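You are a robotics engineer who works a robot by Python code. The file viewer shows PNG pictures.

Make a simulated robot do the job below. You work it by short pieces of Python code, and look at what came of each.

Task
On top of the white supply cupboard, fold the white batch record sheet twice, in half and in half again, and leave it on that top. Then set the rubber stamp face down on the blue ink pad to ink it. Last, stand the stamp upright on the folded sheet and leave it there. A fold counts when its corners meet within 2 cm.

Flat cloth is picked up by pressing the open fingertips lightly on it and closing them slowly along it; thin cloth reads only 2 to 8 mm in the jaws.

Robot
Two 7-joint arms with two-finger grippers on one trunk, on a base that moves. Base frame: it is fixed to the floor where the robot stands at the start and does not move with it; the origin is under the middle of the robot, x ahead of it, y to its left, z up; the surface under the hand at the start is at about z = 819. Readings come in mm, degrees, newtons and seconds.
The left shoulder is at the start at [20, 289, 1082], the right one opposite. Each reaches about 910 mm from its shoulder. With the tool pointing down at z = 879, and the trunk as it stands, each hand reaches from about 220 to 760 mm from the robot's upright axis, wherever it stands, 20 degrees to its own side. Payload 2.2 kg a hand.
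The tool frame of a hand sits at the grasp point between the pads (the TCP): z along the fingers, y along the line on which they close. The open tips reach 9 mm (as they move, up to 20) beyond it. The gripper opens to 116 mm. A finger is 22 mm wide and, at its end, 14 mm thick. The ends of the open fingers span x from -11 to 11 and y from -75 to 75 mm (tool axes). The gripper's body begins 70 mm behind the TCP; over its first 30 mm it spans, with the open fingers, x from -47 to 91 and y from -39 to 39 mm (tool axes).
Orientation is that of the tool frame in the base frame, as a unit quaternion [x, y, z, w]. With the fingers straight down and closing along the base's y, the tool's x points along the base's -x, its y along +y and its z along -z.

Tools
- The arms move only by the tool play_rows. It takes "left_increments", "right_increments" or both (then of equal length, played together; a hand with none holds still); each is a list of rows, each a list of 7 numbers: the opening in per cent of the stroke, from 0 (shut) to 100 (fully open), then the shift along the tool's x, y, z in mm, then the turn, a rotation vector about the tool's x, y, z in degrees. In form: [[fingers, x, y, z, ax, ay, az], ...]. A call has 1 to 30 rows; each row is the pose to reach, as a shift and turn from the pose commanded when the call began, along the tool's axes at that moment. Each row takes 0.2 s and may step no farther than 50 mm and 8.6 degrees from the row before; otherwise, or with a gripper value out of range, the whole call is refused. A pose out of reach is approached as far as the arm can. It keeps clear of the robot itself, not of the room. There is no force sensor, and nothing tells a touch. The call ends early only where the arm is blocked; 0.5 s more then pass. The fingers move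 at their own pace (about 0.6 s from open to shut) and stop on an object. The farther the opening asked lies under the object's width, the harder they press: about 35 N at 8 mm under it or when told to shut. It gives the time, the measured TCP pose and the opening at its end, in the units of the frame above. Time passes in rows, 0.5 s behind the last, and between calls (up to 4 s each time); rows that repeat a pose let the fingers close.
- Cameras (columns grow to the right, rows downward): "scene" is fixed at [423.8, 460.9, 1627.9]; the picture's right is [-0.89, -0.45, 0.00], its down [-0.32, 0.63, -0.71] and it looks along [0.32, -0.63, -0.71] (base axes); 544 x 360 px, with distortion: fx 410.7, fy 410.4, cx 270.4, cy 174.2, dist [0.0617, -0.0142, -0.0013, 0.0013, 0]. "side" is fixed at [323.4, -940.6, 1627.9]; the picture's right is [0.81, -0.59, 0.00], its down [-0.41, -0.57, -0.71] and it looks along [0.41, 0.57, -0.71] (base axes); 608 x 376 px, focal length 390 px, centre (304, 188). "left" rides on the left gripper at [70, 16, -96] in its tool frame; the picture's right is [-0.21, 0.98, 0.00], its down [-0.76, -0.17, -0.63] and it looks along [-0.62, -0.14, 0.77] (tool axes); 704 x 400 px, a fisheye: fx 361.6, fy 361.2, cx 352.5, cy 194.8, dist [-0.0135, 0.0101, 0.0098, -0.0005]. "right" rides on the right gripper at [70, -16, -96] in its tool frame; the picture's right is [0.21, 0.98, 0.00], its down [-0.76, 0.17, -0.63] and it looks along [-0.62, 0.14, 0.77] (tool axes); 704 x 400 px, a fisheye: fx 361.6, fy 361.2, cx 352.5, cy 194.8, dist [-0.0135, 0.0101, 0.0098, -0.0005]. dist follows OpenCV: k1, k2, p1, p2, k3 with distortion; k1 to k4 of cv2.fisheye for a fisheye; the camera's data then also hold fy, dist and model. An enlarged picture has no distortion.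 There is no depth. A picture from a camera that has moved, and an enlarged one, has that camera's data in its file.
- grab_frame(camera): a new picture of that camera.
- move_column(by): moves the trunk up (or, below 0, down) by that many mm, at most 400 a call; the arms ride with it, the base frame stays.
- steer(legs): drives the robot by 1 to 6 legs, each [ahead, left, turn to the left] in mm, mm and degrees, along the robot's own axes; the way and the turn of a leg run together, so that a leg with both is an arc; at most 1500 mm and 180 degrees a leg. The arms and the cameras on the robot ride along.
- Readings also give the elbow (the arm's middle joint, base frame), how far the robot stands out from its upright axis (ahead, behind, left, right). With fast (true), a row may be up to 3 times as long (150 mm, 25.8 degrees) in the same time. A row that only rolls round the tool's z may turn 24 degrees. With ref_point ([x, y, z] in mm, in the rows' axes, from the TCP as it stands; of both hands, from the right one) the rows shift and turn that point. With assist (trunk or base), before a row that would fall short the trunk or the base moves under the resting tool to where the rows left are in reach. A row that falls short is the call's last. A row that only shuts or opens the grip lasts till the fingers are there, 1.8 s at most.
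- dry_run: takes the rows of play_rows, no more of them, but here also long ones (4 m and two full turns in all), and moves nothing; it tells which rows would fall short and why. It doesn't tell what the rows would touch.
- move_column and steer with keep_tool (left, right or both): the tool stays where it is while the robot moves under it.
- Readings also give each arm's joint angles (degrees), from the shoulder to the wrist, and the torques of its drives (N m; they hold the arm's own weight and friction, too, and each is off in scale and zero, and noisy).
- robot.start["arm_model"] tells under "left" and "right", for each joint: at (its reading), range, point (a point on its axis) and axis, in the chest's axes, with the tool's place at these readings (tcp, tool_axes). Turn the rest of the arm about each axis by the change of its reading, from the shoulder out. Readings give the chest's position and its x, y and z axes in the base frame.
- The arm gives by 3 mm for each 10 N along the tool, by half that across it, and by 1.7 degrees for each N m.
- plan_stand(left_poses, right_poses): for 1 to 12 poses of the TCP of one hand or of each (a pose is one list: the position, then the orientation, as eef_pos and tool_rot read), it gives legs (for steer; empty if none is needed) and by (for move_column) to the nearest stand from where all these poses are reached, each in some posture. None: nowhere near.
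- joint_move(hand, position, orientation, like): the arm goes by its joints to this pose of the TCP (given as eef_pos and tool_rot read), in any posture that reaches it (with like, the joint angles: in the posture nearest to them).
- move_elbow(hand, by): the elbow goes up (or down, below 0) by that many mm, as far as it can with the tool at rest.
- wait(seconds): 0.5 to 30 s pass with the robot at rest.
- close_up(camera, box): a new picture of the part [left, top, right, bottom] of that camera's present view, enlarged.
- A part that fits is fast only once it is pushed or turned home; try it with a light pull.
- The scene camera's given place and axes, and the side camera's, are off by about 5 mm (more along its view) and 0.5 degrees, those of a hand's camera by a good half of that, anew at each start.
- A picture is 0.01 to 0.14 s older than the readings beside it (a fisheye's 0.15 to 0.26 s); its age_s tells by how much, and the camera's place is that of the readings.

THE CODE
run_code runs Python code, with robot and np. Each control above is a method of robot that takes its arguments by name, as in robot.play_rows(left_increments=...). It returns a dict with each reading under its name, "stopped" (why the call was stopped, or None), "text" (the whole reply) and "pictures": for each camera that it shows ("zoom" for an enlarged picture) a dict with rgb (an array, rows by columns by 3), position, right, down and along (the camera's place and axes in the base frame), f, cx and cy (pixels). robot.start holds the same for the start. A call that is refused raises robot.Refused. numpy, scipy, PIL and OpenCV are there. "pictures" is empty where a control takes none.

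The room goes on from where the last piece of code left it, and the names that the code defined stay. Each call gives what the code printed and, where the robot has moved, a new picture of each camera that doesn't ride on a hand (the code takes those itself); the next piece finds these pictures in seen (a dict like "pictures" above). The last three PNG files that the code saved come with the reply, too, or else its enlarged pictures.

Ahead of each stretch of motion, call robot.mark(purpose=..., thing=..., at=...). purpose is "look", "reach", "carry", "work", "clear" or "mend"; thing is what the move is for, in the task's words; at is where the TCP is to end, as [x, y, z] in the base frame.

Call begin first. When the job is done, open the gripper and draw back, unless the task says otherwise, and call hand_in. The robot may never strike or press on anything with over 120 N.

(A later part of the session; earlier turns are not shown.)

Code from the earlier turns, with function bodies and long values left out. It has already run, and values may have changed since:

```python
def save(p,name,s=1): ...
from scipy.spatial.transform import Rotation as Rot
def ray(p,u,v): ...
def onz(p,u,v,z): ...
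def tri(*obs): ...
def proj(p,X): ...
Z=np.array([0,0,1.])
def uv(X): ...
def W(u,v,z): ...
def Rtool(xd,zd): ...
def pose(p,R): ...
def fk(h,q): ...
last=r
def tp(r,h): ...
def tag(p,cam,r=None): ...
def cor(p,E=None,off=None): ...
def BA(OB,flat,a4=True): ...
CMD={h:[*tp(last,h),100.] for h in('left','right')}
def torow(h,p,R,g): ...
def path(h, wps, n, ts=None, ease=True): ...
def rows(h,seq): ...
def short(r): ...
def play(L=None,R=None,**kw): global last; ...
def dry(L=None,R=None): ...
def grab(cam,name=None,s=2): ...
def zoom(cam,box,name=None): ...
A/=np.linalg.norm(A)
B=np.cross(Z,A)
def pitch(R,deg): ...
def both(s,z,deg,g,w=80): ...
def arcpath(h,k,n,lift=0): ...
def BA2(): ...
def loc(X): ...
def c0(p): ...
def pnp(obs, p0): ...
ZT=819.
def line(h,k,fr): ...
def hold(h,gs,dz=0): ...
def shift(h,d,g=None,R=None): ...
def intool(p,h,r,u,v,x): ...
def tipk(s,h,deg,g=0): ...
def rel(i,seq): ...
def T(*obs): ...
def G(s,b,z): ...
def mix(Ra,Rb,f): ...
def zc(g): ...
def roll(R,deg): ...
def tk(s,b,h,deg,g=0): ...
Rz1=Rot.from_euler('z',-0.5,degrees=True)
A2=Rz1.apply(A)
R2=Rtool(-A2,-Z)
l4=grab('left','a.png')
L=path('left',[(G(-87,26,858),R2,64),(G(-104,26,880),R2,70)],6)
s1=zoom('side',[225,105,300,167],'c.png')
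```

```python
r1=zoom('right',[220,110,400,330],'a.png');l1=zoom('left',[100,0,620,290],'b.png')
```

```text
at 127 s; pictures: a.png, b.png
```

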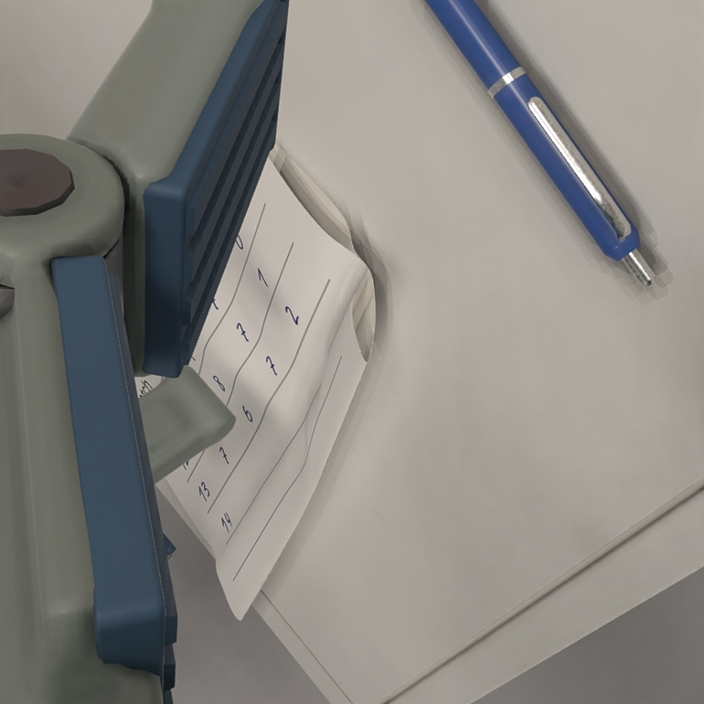

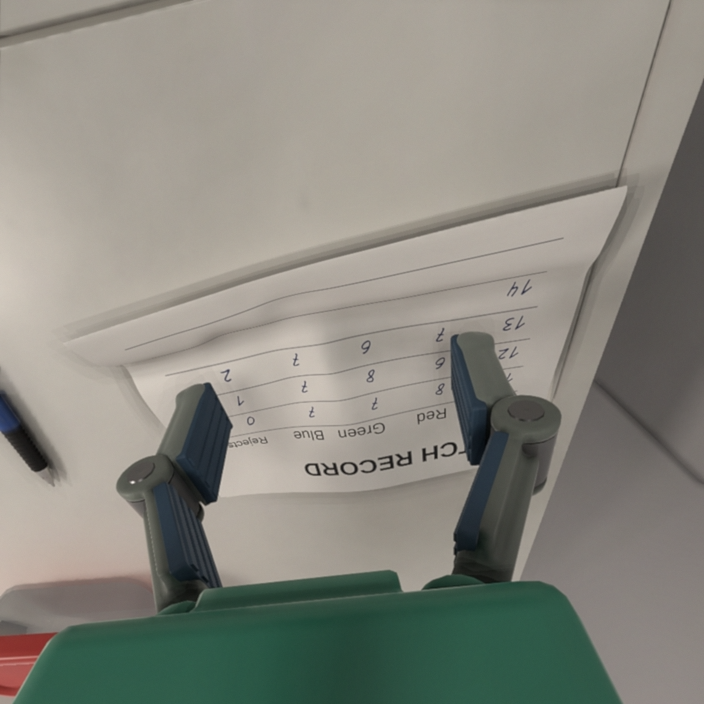

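```python
print('crease L',T((l1,627,186),(s1,132,60),(r1,240,620)))
print('crease R',T((l1,66,345),(r1,367,361),(s1,178,266)))
print('line8',T((l1,126,349),(r1,341,356),(s1,197,254)),T((l1,564,238),(r1,233,581),(s1,155,76)))
print('kinkL',T((l1,596,260),(r1,217,556)))
print('line10',T((l1,165,375),(r1,329,279),(s1,241,272)),T((l1,538,306),(r1,208,514)))
print('free',loc(onz(c0(s1),437,278,821)),loc(onz(c0(s1),383,59,821)))
```

```text
crease L (array([-140.68,  130.35,  837.79]), [1.1, 0.5, 0.7])
crease R (array([-135.47,  -74.76,  848.32]), [1.7, 1.5, 1.3])
line8 (array([-125.35,  -58.18,  841.43]), [0.7, 1.6, 1.4]) (array([-128.97,  113.82,  836.45]), [1.5, 0.6, 0.9])
kinkL (array([-113.35,  133.29,  826.35]), [0.1, 0.1])
line10 (array([-103.52,  -59.23,  826.31]), [0.8, 1.4, 1.4]) (array([-100.07,  113.33,  826.61]), [0.9, 0.9])
free [ -2.45 -82.9  821.  ] [  3.99 123.34 821.  ]
at 127 s; pictures: none, as the robot has not moved
```

```python
robot.mark(purpose='mend',thing='batch record sheet',at=[float(x) for x in G(-127,28,836)])
L=path('left',[(G(-122,28,874),R2,62),(G(-125,28,852),R2,62),(G(-127,28,834.5),R2,62)],9,np.array([.3,.62,1]))
play(L)
l4=grab('left','a.png');s1=zoom('side',[222,100,302,167],'b.png');r1=zoom('right',[220,110,400,330],'c.png')
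```

```text
left [770.5  42.3 838.9] err [-0.62  1.25  4.4 ] rot err [-0.07 -0.34  0.31] gap 70.7 q [122.4, 4.8, 35.5, 90.0, 134.9, 48.2, -137.8] tq [21.63, 3.92, 5.43, -4.57, 0.01, 0.12, 0.06]
right [ 622.5 -182.2  936.3] err [-2.13  0.39  1.3 ] rot err [ 0.27 -0.17 -0.17] gap 57.1 q [135.7, 25.1, 47.0, 135.8, -118.2, -54.4, 21.9] tq [19.41, 0.37, 5.94, -4.14, -0.71, -0.28, -0.04]
stopped None clock 129.2 chest [230.8, 69.4, 1081.1]
at 130 s; pictures: scene, side, a.png, b.png, c.png
```

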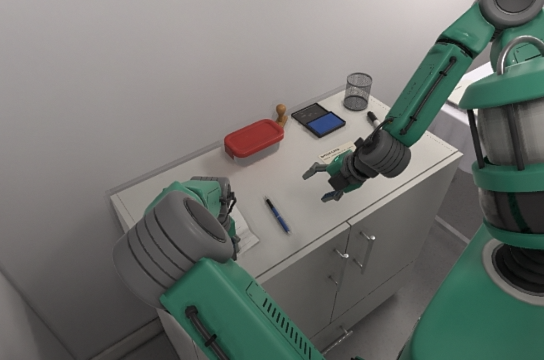

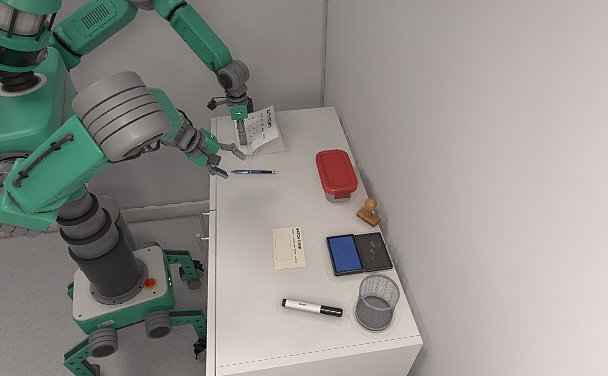

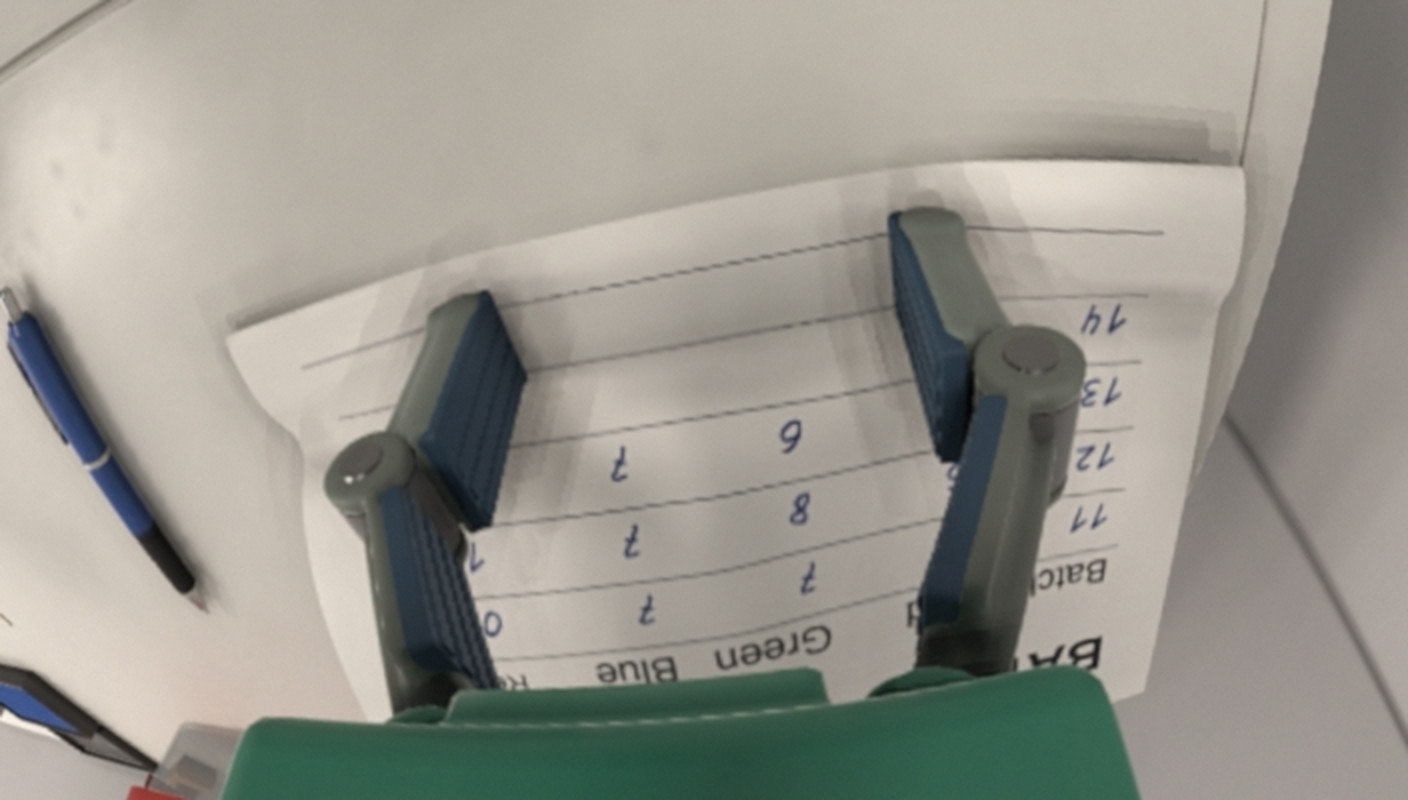

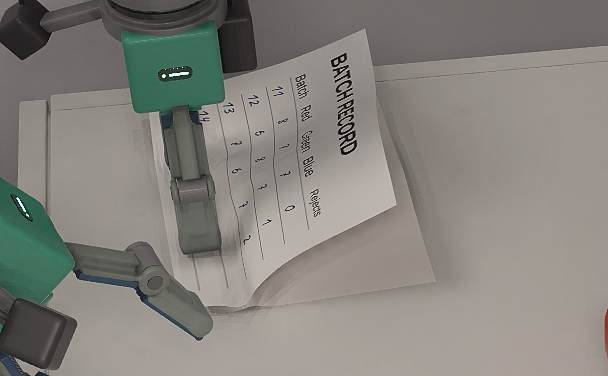

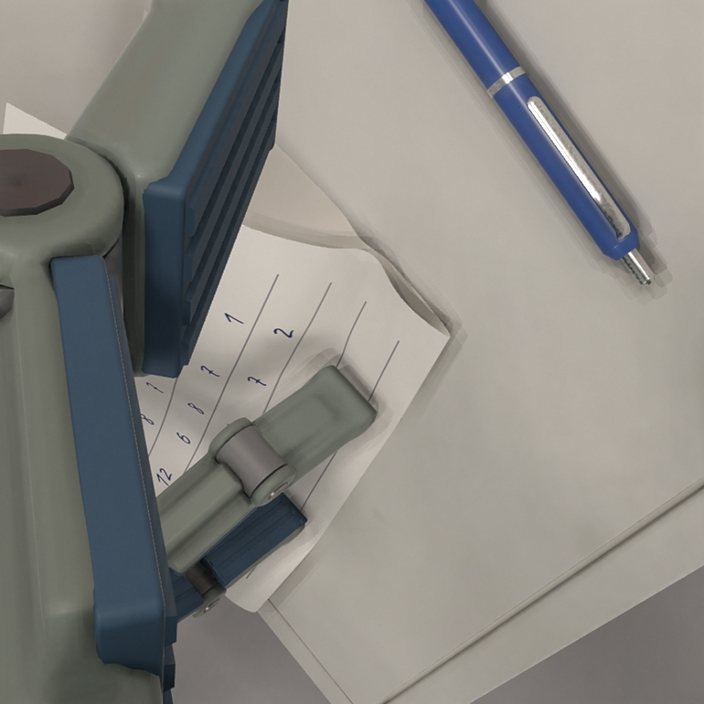

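```python
e=[loc(onz(c0(l4),u/2,v/2,z)) for u,v,z in [(1163,232,825),(303,367,825),(487,291,822),(890,214,822)]];print(e)
offc=(e[0][1]+e[1][1]-e[2][1]-e[3][1])/2;print('off',offc)
if abs(offc)<4:
    robot.mark(purpose='work',thing='batch record sheet',at=[float(x) for x in G(-127,28,837)])
    L=[(G(-127,28,zc(g)-5),R2,g) for g in (57,52,47)]
    play(L)
    l5=grab('left','a.png');s1=zoom('side',[222,100,302,167],'b.png');r1=zoom('right',[220,110,400,330],'c.png')
```

```text
[array([-128.11,  114.88,  825.  ]), array([-133.04,  -56.35,  825.  ]), array([-138.05,  -10.24,  822.  ]), array([-137.67,   62.19,  822.  ])]
off 3.290219202135674
left [770.4  41.  841.4] err [-0.72 -0.05  5.77] rot err [-0.07 -0.34  0.31] gap 52.2 q [122.4, 4.9, 35.7, 89.8, 134.9, 48.6, -137.9] tq [21.5, 3.09, 4.65, -4.55, -0.16, 0.04, 0.1]
right [ 622.3 -182.4  936.2] err [-2.33  0.19  1.2 ] rot err [ 0.27 -0.17 -0.17] gap 57.1 q [135.7, 25.1, 47.0, 135.7, -118.2, -54.3, 21.9] tq [20.22, 0.0, 6.43, -3.91, -0.62, -0.29, -0.05]
stopped None clock 131.7 chest [230.3, 68.0, 1080.7]
at 132 s; pictures: scene, side, a.png, b.png, c.png
```

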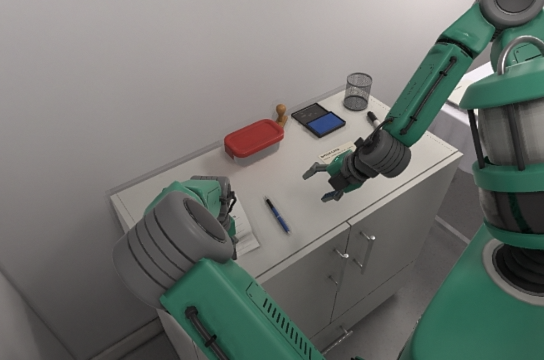

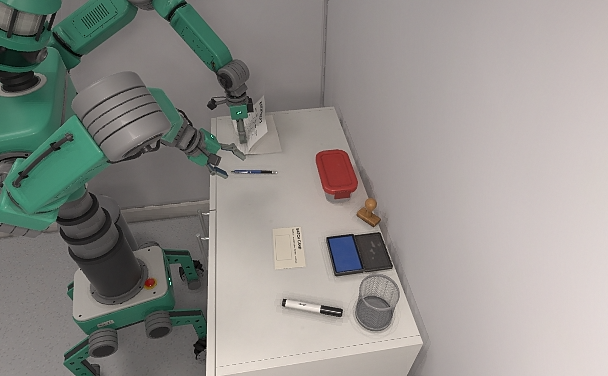

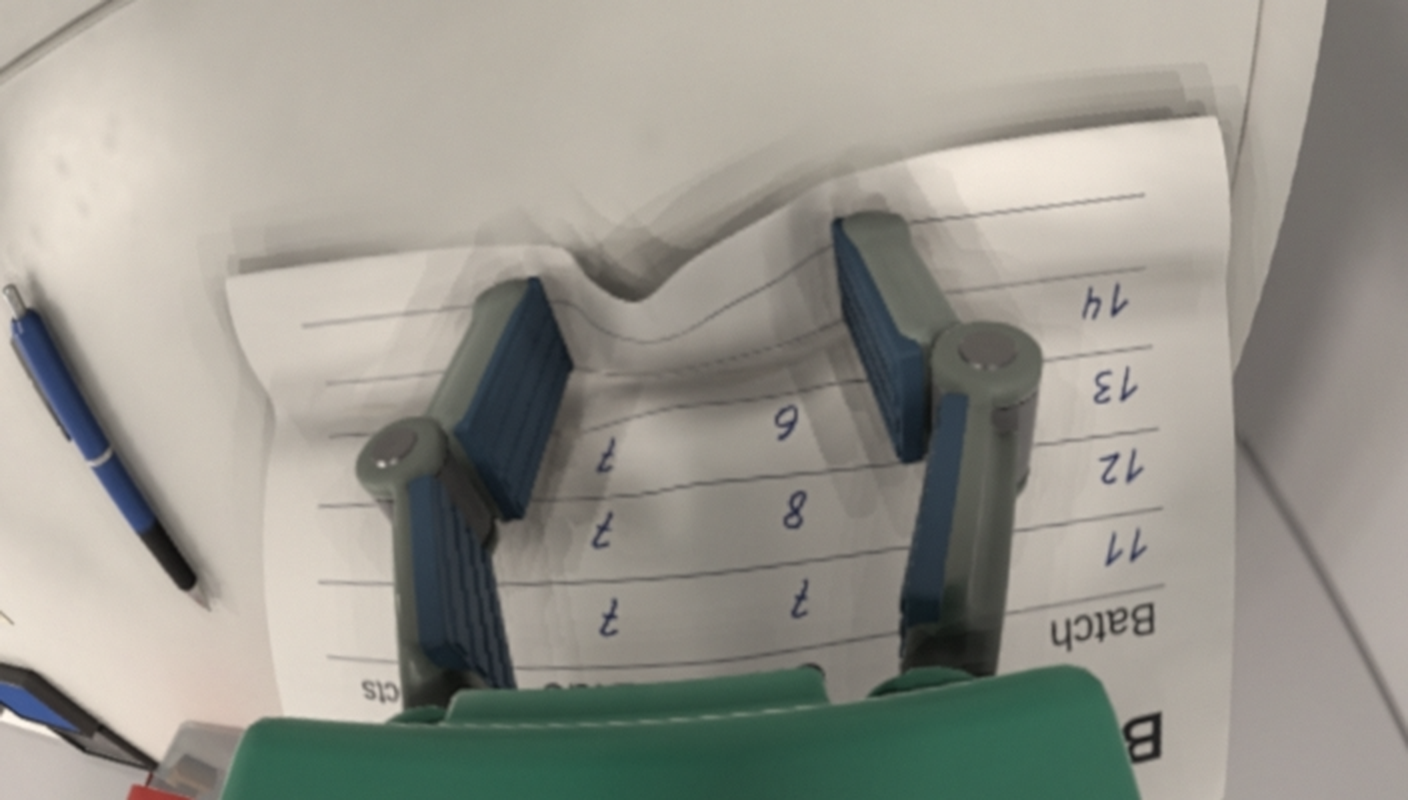

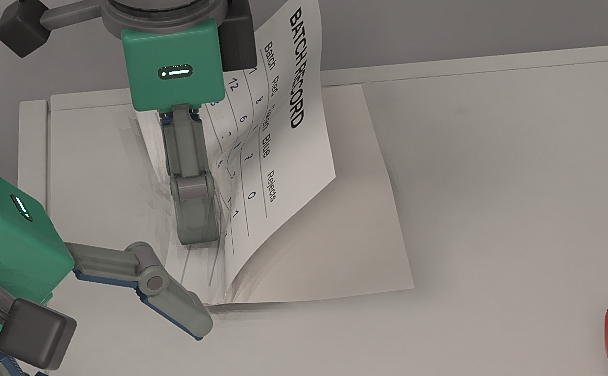

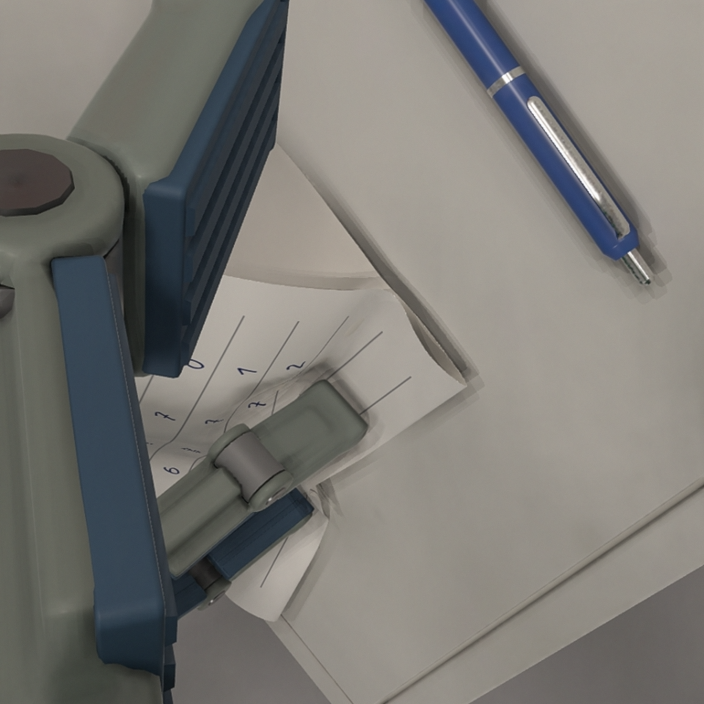

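```python
RN=Rtool(-A,-Z);RF=Rtool(A,-Z)
def rollA(R,deg): return Rot.from_rotvec(A*np.radians(deg))*R   # fingers swing toward +B
print(rollA(RN,40).apply([0,0,1])@B)
def inl(sc_,b,h,rd,g,tn=18,tf=5,dn=19,df=109):
    Rn=rollA(pitch(RN,tn),rd);Rf=rollA(pitch(RF,-tf),rd)
    return (G(sc_+dn,b,ZT+h)-Rn.apply([0,0,19]),Rn,g),(G(sc_+df,b,ZT+h)-Rf.apply([0,0,19]),Rf,g)
for sc_,b in [(-195,-10),(-185,0)]:
    keys=[inl(sc_,b,70,0,62),inl(sc_,b,3,0,62),inl(sc_,b,85,0,0),inl(sc_,b+30,85,30,0),inl(sc_,b+30,75,58,0),inl(sc_+15,b-25,18,54,0),inl(sc_+15,b-70,50,50,20)]
    dry([k[0] for k in keys],[k[1] for k in keys])
```

```text
0.6427876096865394
every row is in reach
every row is in reach
at 132 s; pictures: scene, side
```

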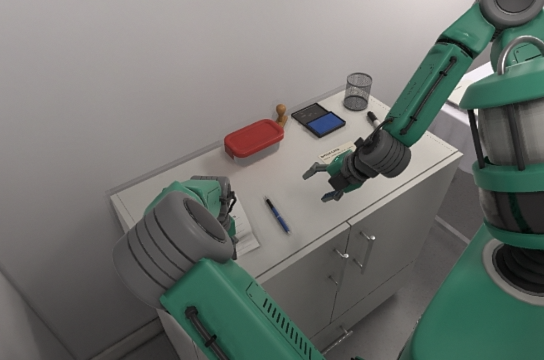

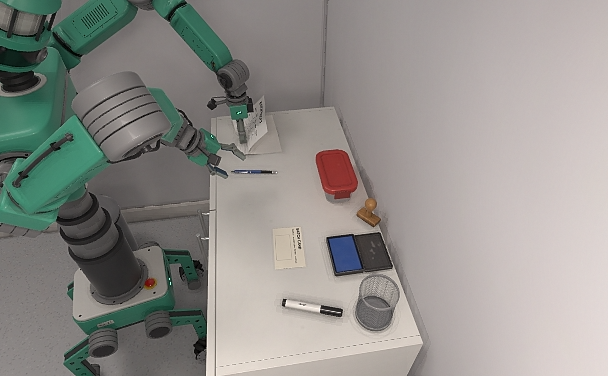

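```python
robot.mark(purpose='mend',thing='batch record sheet',at=[float(x) for x in G(-171,-5,836)])
L=[(G(-127,28,zc(g)-4.2),R2,g) for g in (53,59,63)]+[(G(-127,28,834.8),R2,63)]
L+=[(G(-127-44*f,28-33*f,834.8),R2,63) for f in (.06,.2,.4,.6,.8,.94,1)]
play(L)
l4=grab('left','a.png');s1=zoom('side',[212,100,302,172],'b.png');r1=zoom('right',[220,110,440,330],'c.png')
```

```text
left [717.9  28.7 839.2] err [0.15 0.94 4.4 ] rot err [-0.18 -0.31  0.31] gap 71.7 q [126.3, 1.5, 35.7, 98.3, 134.8, 43.2, -130.5] tq [20.69, 3.9, 6.14, -3.87, 0.1, 0.12, 0.07]
right [ 622.6 -182.3  936.1] err [-2.03  0.29  1.1 ] rot err [ 0.27 -0.17 -0.17] gap 57.1 q [135.5, 25.0, 46.9, 135.8, -118.4, -54.4, 22.0] tq [20.14, 0.43, 6.23, -3.97, -0.61, -0.25, -0.05]
stopped None clock 135.9 chest [231.1, 68.2, 1081.2]
at 136 s; pictures: scene, side, a.png, b.png, c.png
```

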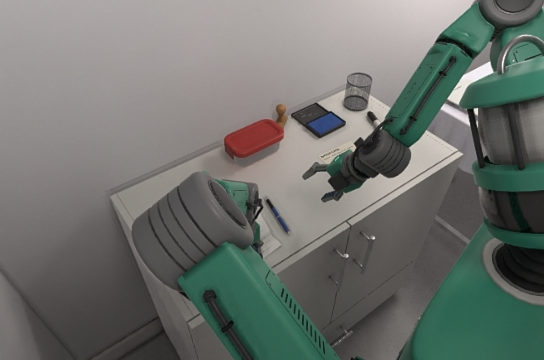

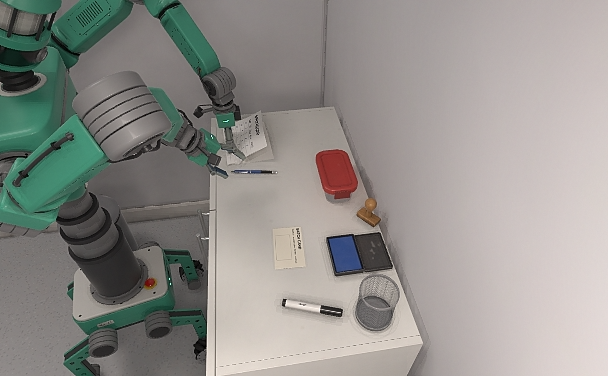

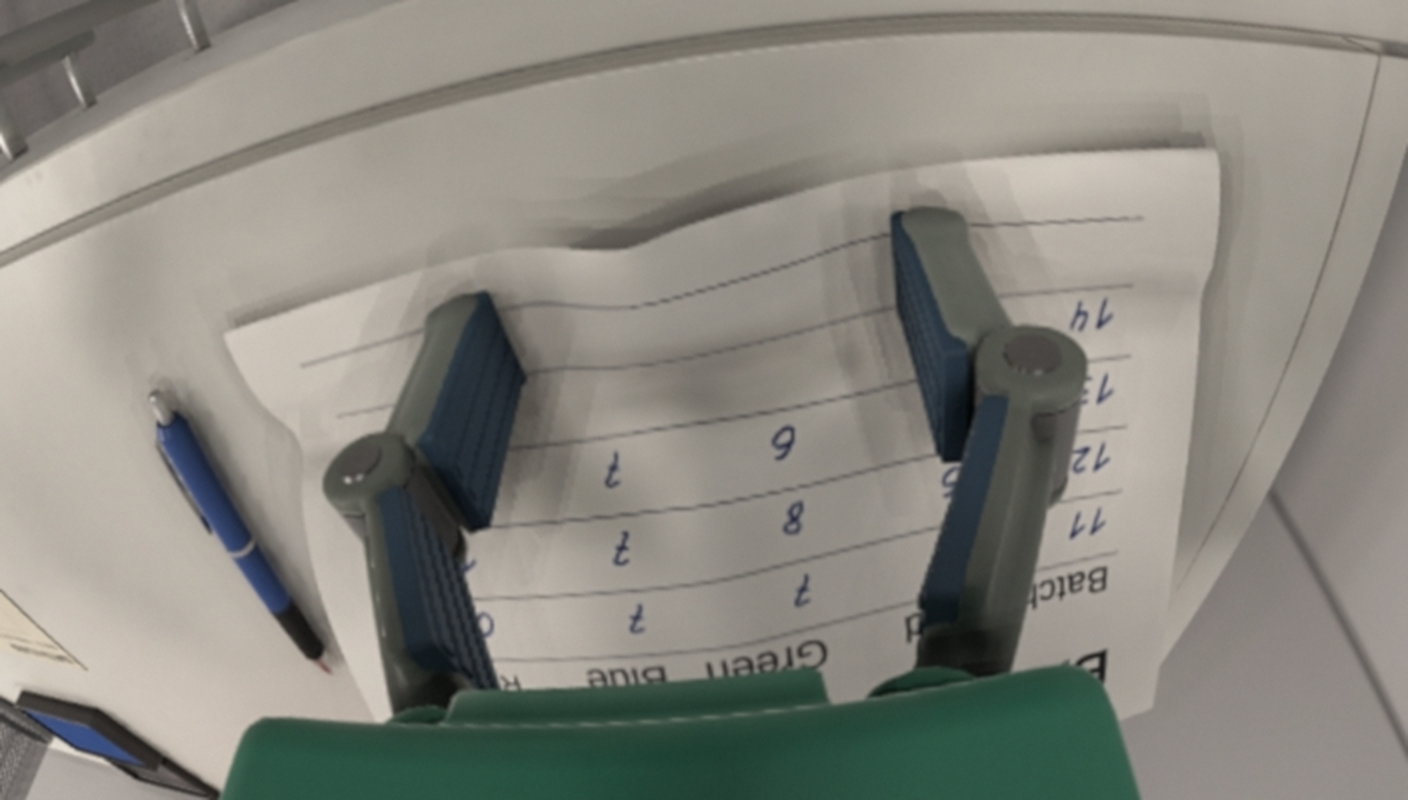

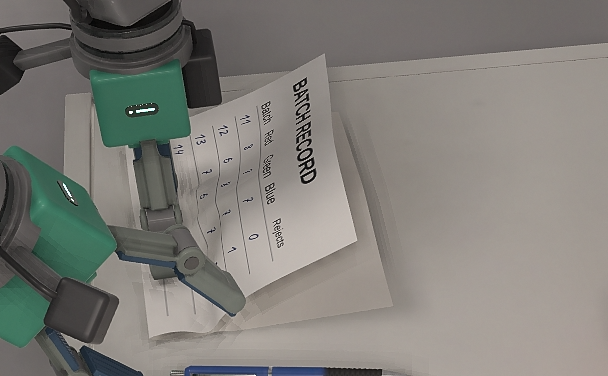

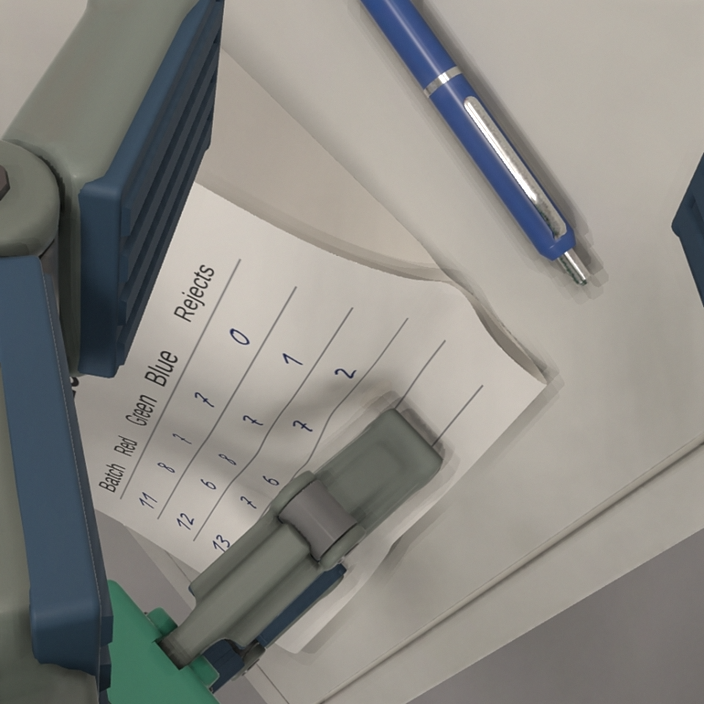

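```python
e=[loc(onz(c0(l4),u/2,v/2,z)) for u,v,z in [(1143,218,825),(301,366,825),(487,291,822),(894,214,822),(1217,149,824),(224,333,823)]];print(e)
print('crease R',T((l4,112,166.5),(r1,546,381),(s1,149,339)))
print('crease L',T((l4,608.5,74.5),(r1,298,652)))
print('bottom far',loc(onz(c0(s1),393,305,820)),loc(onz(c0(s1),340,112,820)))
print('top far L',T((l4,576,354),(s1,325,53)))
print('hdr line',T((r1,241,259),(s1,273,262)),T((r1,122,498),(s1,254,100)))
```

```text
[array([-174.01,   76.66,  825.  ]), array([-175.92,  -89.85,  825.  ]), array([-180.52,  -43.51,  822.  ]), array([-179.96,   29.56,  822.  ]), array([-186.09,   92.68,  824.  ]), array([-187.58, -106.68,  823.  ])]
crease R (array([-187.  , -108.73,  821.  ]), [0.3, 1.3, 1.5])
crease L (array([-186.56,   91.84,  825.18]), [0.1, 0.1])
bottom far [ -41.09 -111.17  820.  ] [-42.62  93.19 820.  ]
top far L (array([-49.1 ,  92.33, 867.13]), [0.9, 0.9])
hdr line (array([-108.6 ,  -91.57,  851.82]), [1.5, 1.5]) (array([-98.17,  86.09, 842.09]), [1.3, 1.3])
at 136 s; pictures: none, as the robot has not moved
```

```python
p0,R0,g0=CMD['left'];ref=np.array([8,0,17.]);piv=p0+R0.apply(ref)
RN=pitch(R2,13);RF=pitch(Rtool(A2,-Z),-5)
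n=20
L=[]
for i in range(n):
    f=min(1,(i+1)/12);f=3*f*f-2*f**3;Ri=mix(R0,RN,f);L.append((piv-Ri.apply(ref),Ri,g0))
Rs=CMD['right'][1]
R=path('right',[(G(-95,-175,950),mix(Rs,RF,.55),63),(G(-62,-70,935),mix(Rs,RF,.95),63),(G(-76,-6,905),RF,63)],n,np.array([.42,.75,1]))
r=dry(L,R)
if 'every row' in r['text']:
    robot.mark(purpose='reach',thing='batch record sheet',at=[float(x) for x in G(-72,-6,836)])
    play(L,R)
    l4=grab('left','a.png');r4=grab('right','b.png');s1=zoom('side',[202,80,322,172],'c.png')
```

```text
every row is in reach
left [714.2  29.6 840.9] err [0.16 0.28 4.74] rot err [-0.12  0.03  0.03] gap 71.7 q [135.3, -6.4, 27.9, 109.0, 127.3, 23.2, -117.6] tq [17.29, 6.85, 3.01, -3.0, 0.01, 0.35, 0.09]
right [804.3  -9.8 907.3] err [-0.59  0.31  2.3 ] rot err [ 0.36 -0.29  0.05] gap 71.3 q [104.7, -12.9, 63.1, 44.4, -53.9, -82.4, -120.7] tq [31.02, 4.26, 5.32, -5.24, -0.07, 0.01, -0.03]
stopped None clock 141.0 chest [231.6, 69.4, 1080.7]
at 141 s; pictures: scene, side, a.png, b.png, c.png
```

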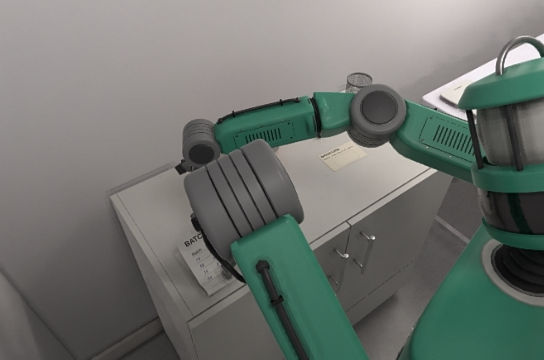

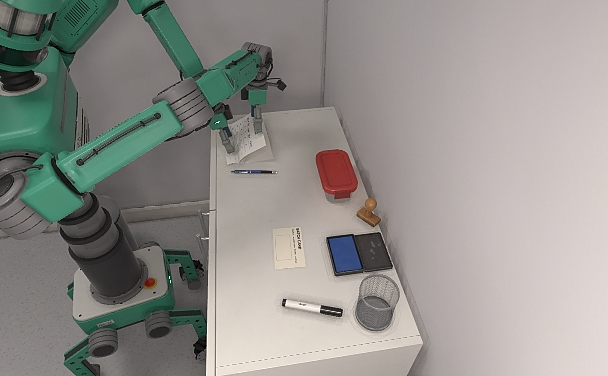

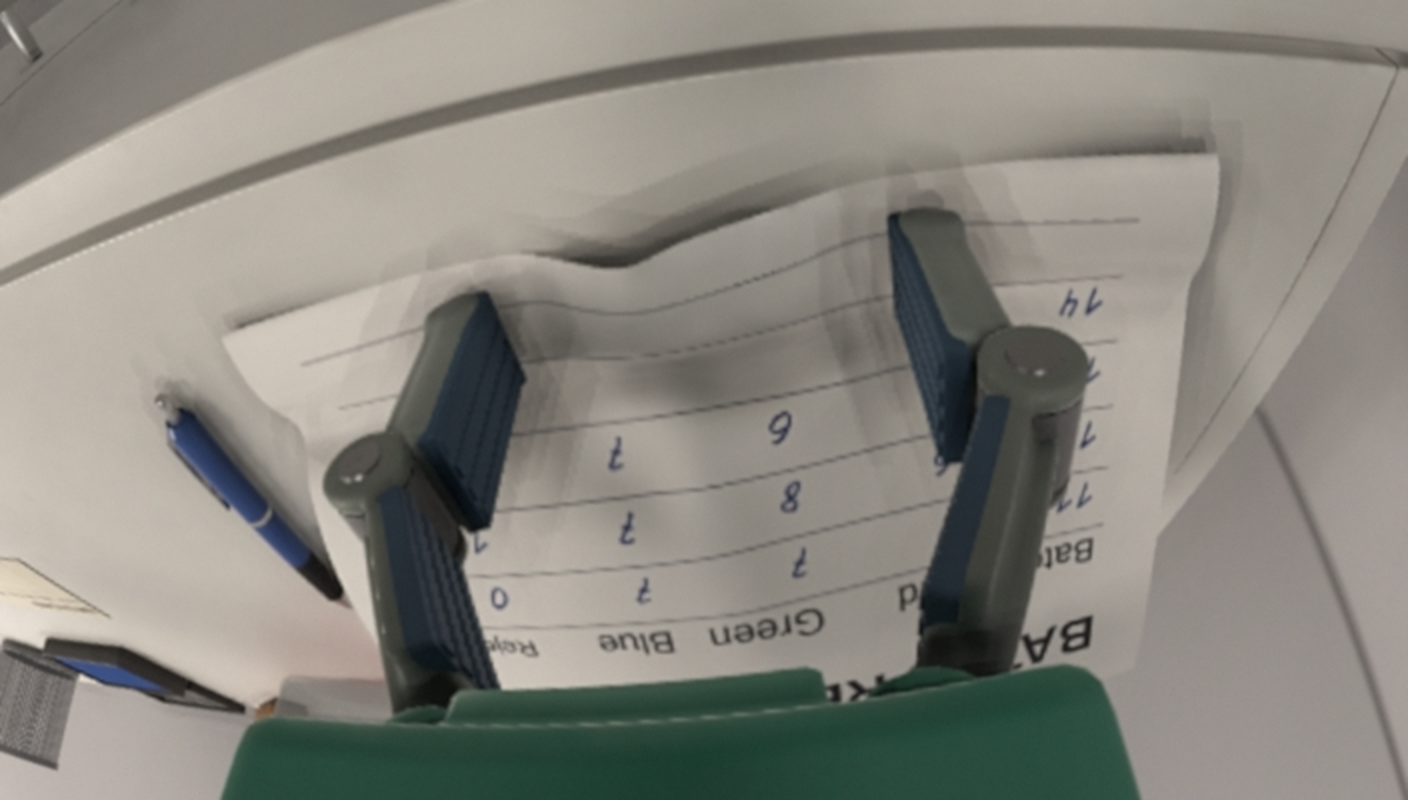

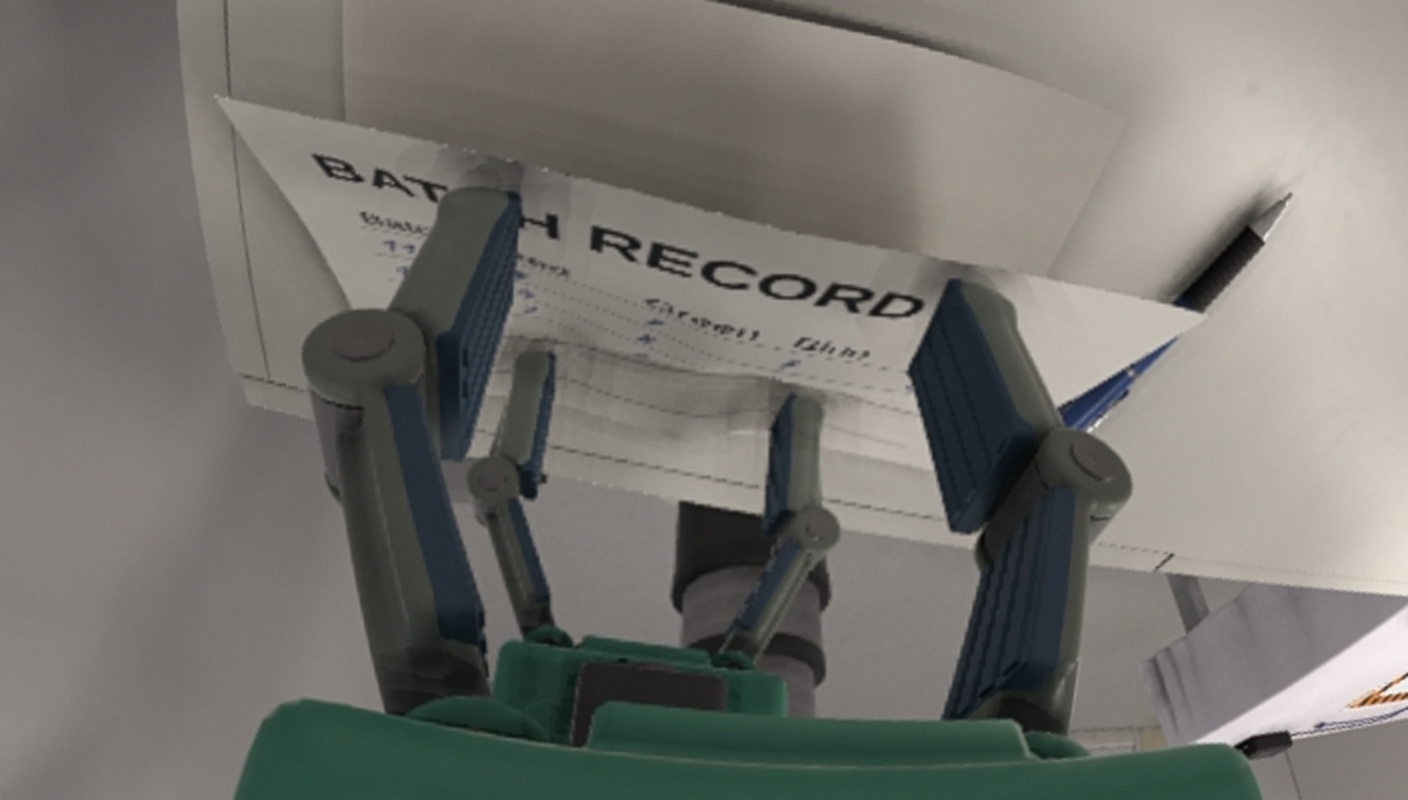

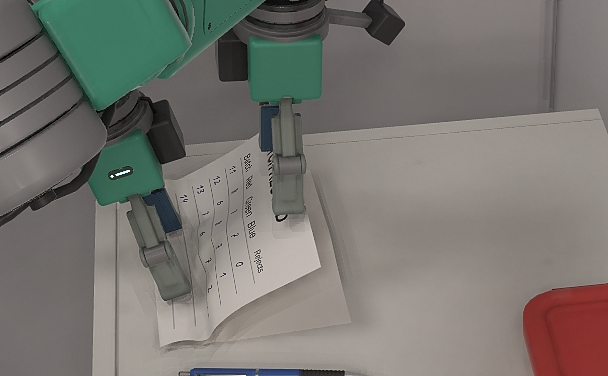

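```python
print('left tips in right cam',[loc(onz(c0(r4),u/2,v/2,z)) for u,v,z in [(553,353,826),(792,396,826)]])
print('own tips',[loc(onz(c0(r4),u/2,v/2,z)) for u,v,z in [(521,194,889),(952,279,889)]],loc(tp(last,'right')[0]))
print('top far',T((r4,604,158),(s1,321,266)),T((r4,108,48.5),(l4,567,333)),'bottom',loc(onz(c0(r4),1127/2,59,820)),loc(onz(c0(r4),345/2,25,820)))
```

```text
left tips in right cam [array([-159.03,   31.87,  826.  ]), array([-160.47,  -43.72,  826.  ])]
own tips [array([-67.57,  30.92, 889.  ]), array([-67.95, -42.13, 889.  ])] [-76.66  -5.95 907.3 ]
top far (array([ -64.11, -111.99,  878.57]), [1.8, 1.8]) (array([-59.01,  92.54, 879.56]), [1.1, 1.1]) bottom [ -45.57 -106.86  820.  ] [-71.85  95.9  820.  ]
at 141 s; pictures: none, as the robot has not moved
```

```python
R=path('right',[(G(-70,-6.5,880),RF,63),(G(-67,-6.5,850),RF,63),(G(-67,-6.5,835.5),RF,63)],9,np.array([.35,.72,1]))
play(None,R)
l4=grab('left','a.png');r4=grab('right','b.png');s1=zoom('side',[202,90,302,172],'c.png')
```

```text
left [714.1  29.7 840.9] err [0.06 0.38 4.74] rot err [-0.12  0.03  0.03] gap 71.7 q [135.2, -6.4, 27.9, 109.0, 127.3, 23.2, -117.6] tq [16.66, 5.9, 2.95, -3.38, 0.02, 0.38, 0.12]
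right [813.1 -12.8 839.6] err [0.12 1.27 4.1 ] rot err [ 0.24 -0.26 -0.08] gap 71.5 q [98.2, -14.9, 59.3, 40.1, -55.0, -78.4, -123.1] tq [28.57, 2.55, 3.71, -4.02, -0.17, 0.28, -0.07]
stopped None clock 143.1 chest [231.1, 69.6, 1080.8]
at 143 s; pictures: scene, side, a.png, b.png, c.png
```

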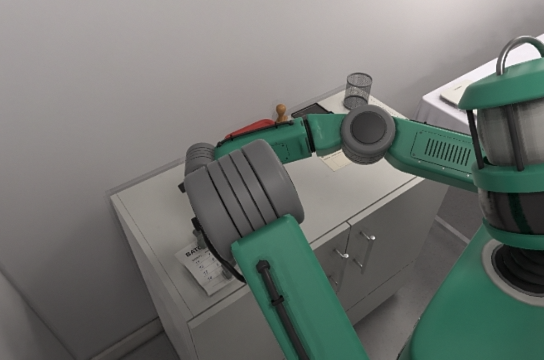

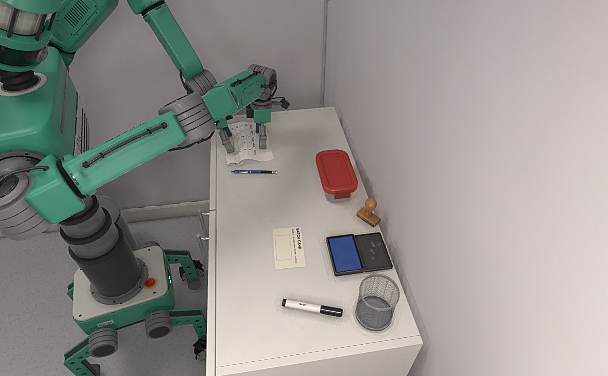

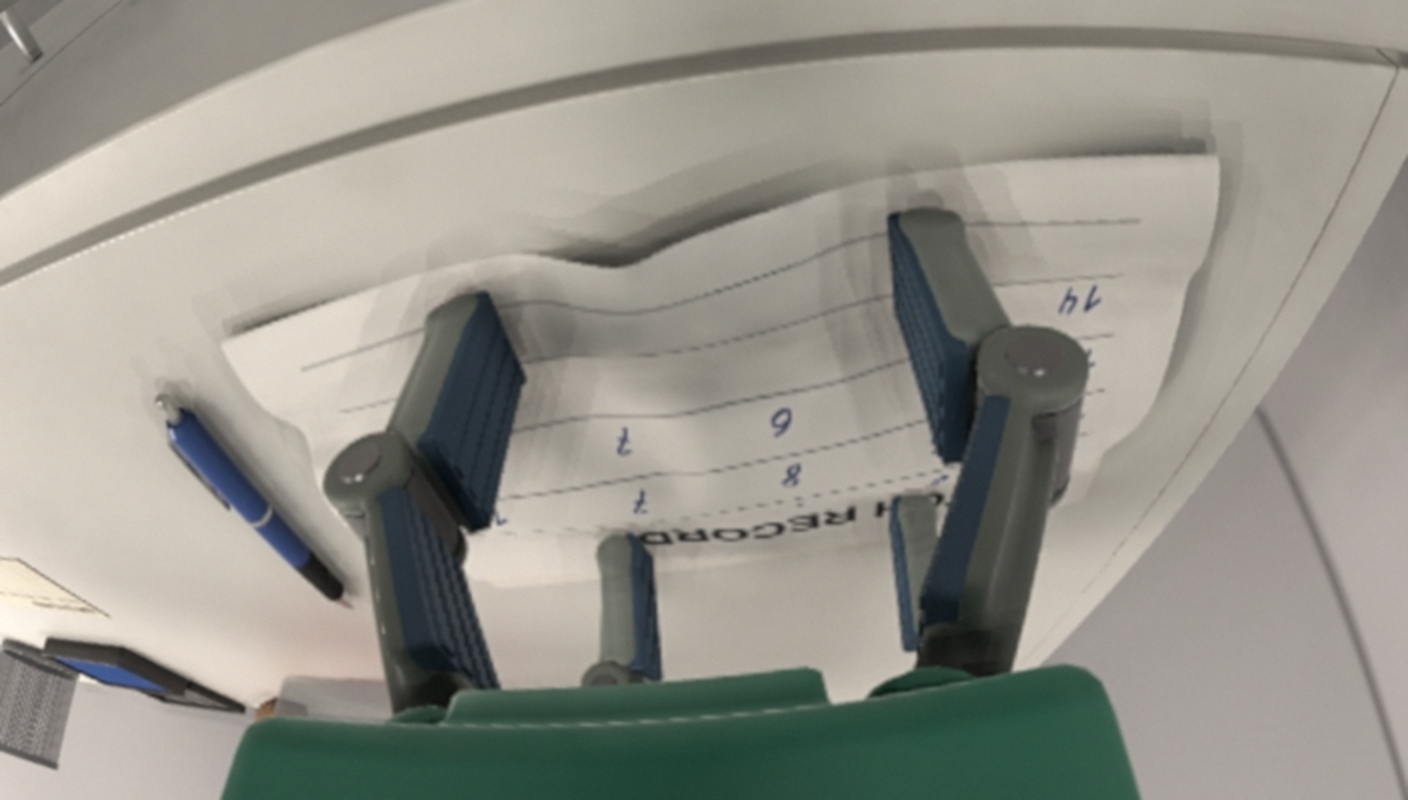

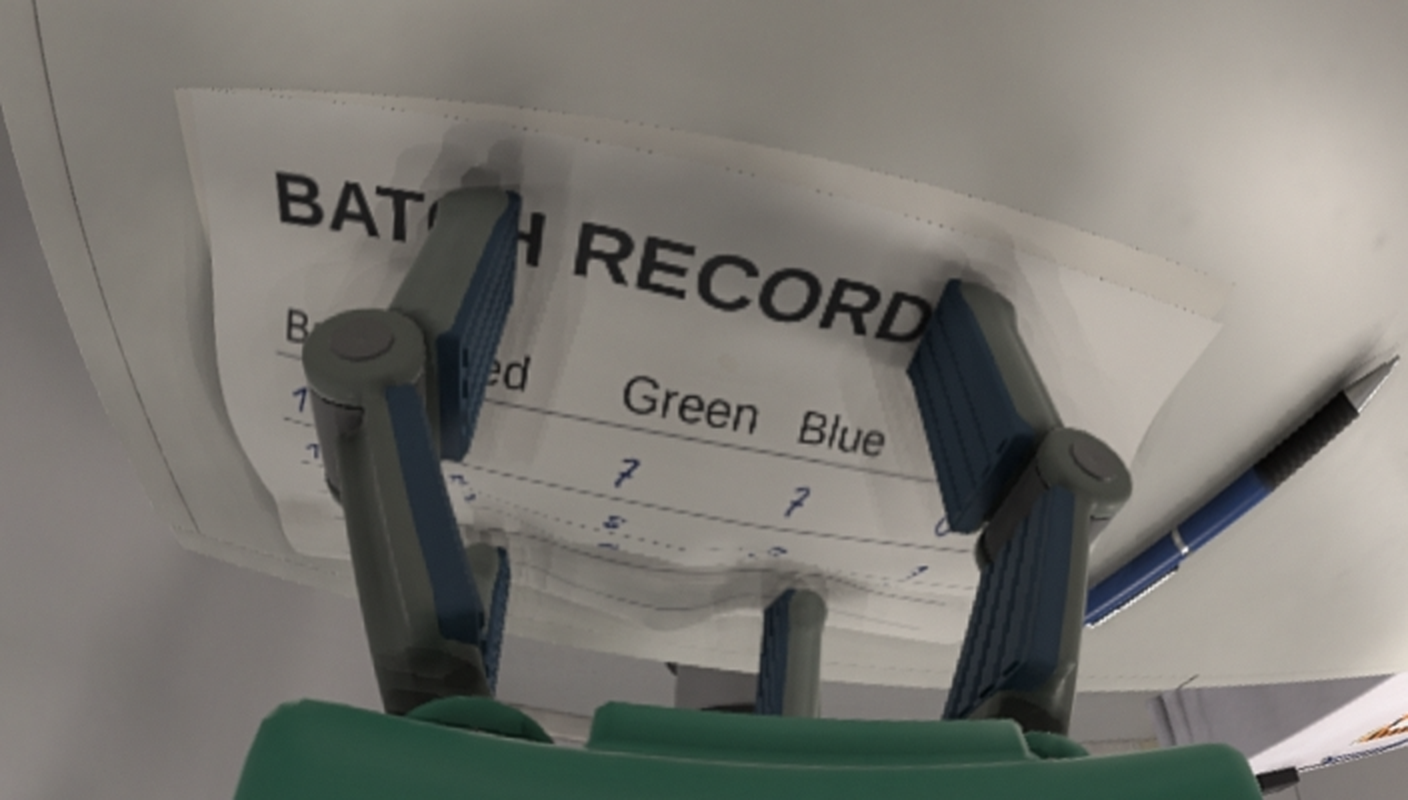

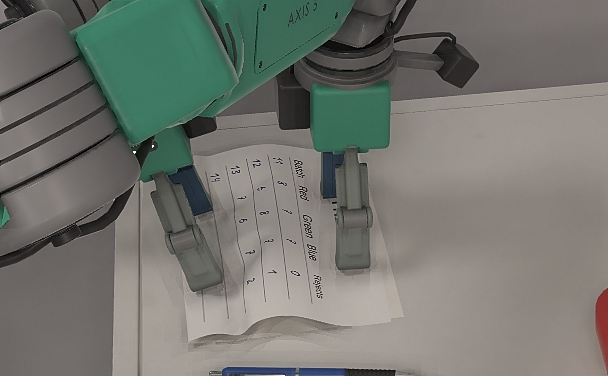

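```python
print([loc(onz(c0(r4),u/2,v/2,z)) for u,v,z in [(191,88,821),(1222,323,821),(176,88,820),(1238,284,820),(521,194,823),(952,279,823)]])
robot.mark(purpose='work',thing='batch record sheet',at=[float(x) for x in G(-62,-6.5,837)])
pL=CMD['left'][0].copy();pR=G(-62,-6.5,835.5)
R=[(G(-65,-6.5,835.5),RF,63),(G(-63,-6.5,835.5),RF,63),(pR,RF,63)];L=[(pL,RN,63)]*3
def pin(g):
    d=zc(g)-zc(63)
    return (pL-RN.apply([0,0,d]),RN,g),(pR-RF.apply([0,0,d]),RF,g)
for g in (57,51,45):
    a,b=pin(g);L.append(a);R.append(b)
play(L,R)
l4=grab('left','a.png');r4=grab('right','b.png');s1=zoom('side',[202,90,302,172],'c.png')
```

```text
[array([-45.61,  92.46, 821.  ]), array([ -53.98, -108.04,  821.  ]), array([-46.12,  96.82, 820.  ]), array([ -44.68, -106.3 ,  820.  ]), array([-58.84,  30.18, 823.  ]), array([-59.51, -42.59, 823.  ])]
left [713.4  29.5 843.9] err [-0.23  0.    5.82] rot err [-0.26 -0.17 -0.09] gap 50.0 q [135.6, -6.4, 27.9, 109.2, 127.0, 23.0, -117.4] tq [17.41, 5.08, 3.32, -1.78, 0.09, 0.42, 0.15]
right [816.5 -14.5 842.2] err [-1.25  1.58  4.74] rot err [-0.08 -0.07 -0.18] gap 49.3 q [97.6, -15.9, 59.1, 37.2, -54.7, -79.7, -124.4] tq [28.25, 2.84, 3.57, -5.66, -0.38, 0.09, -0.05]
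stopped None clock 145.9 chest [231.3, 69.7, 1080.8]
at 146 s; pictures: scene, side, a.png, b.png, c.png
```

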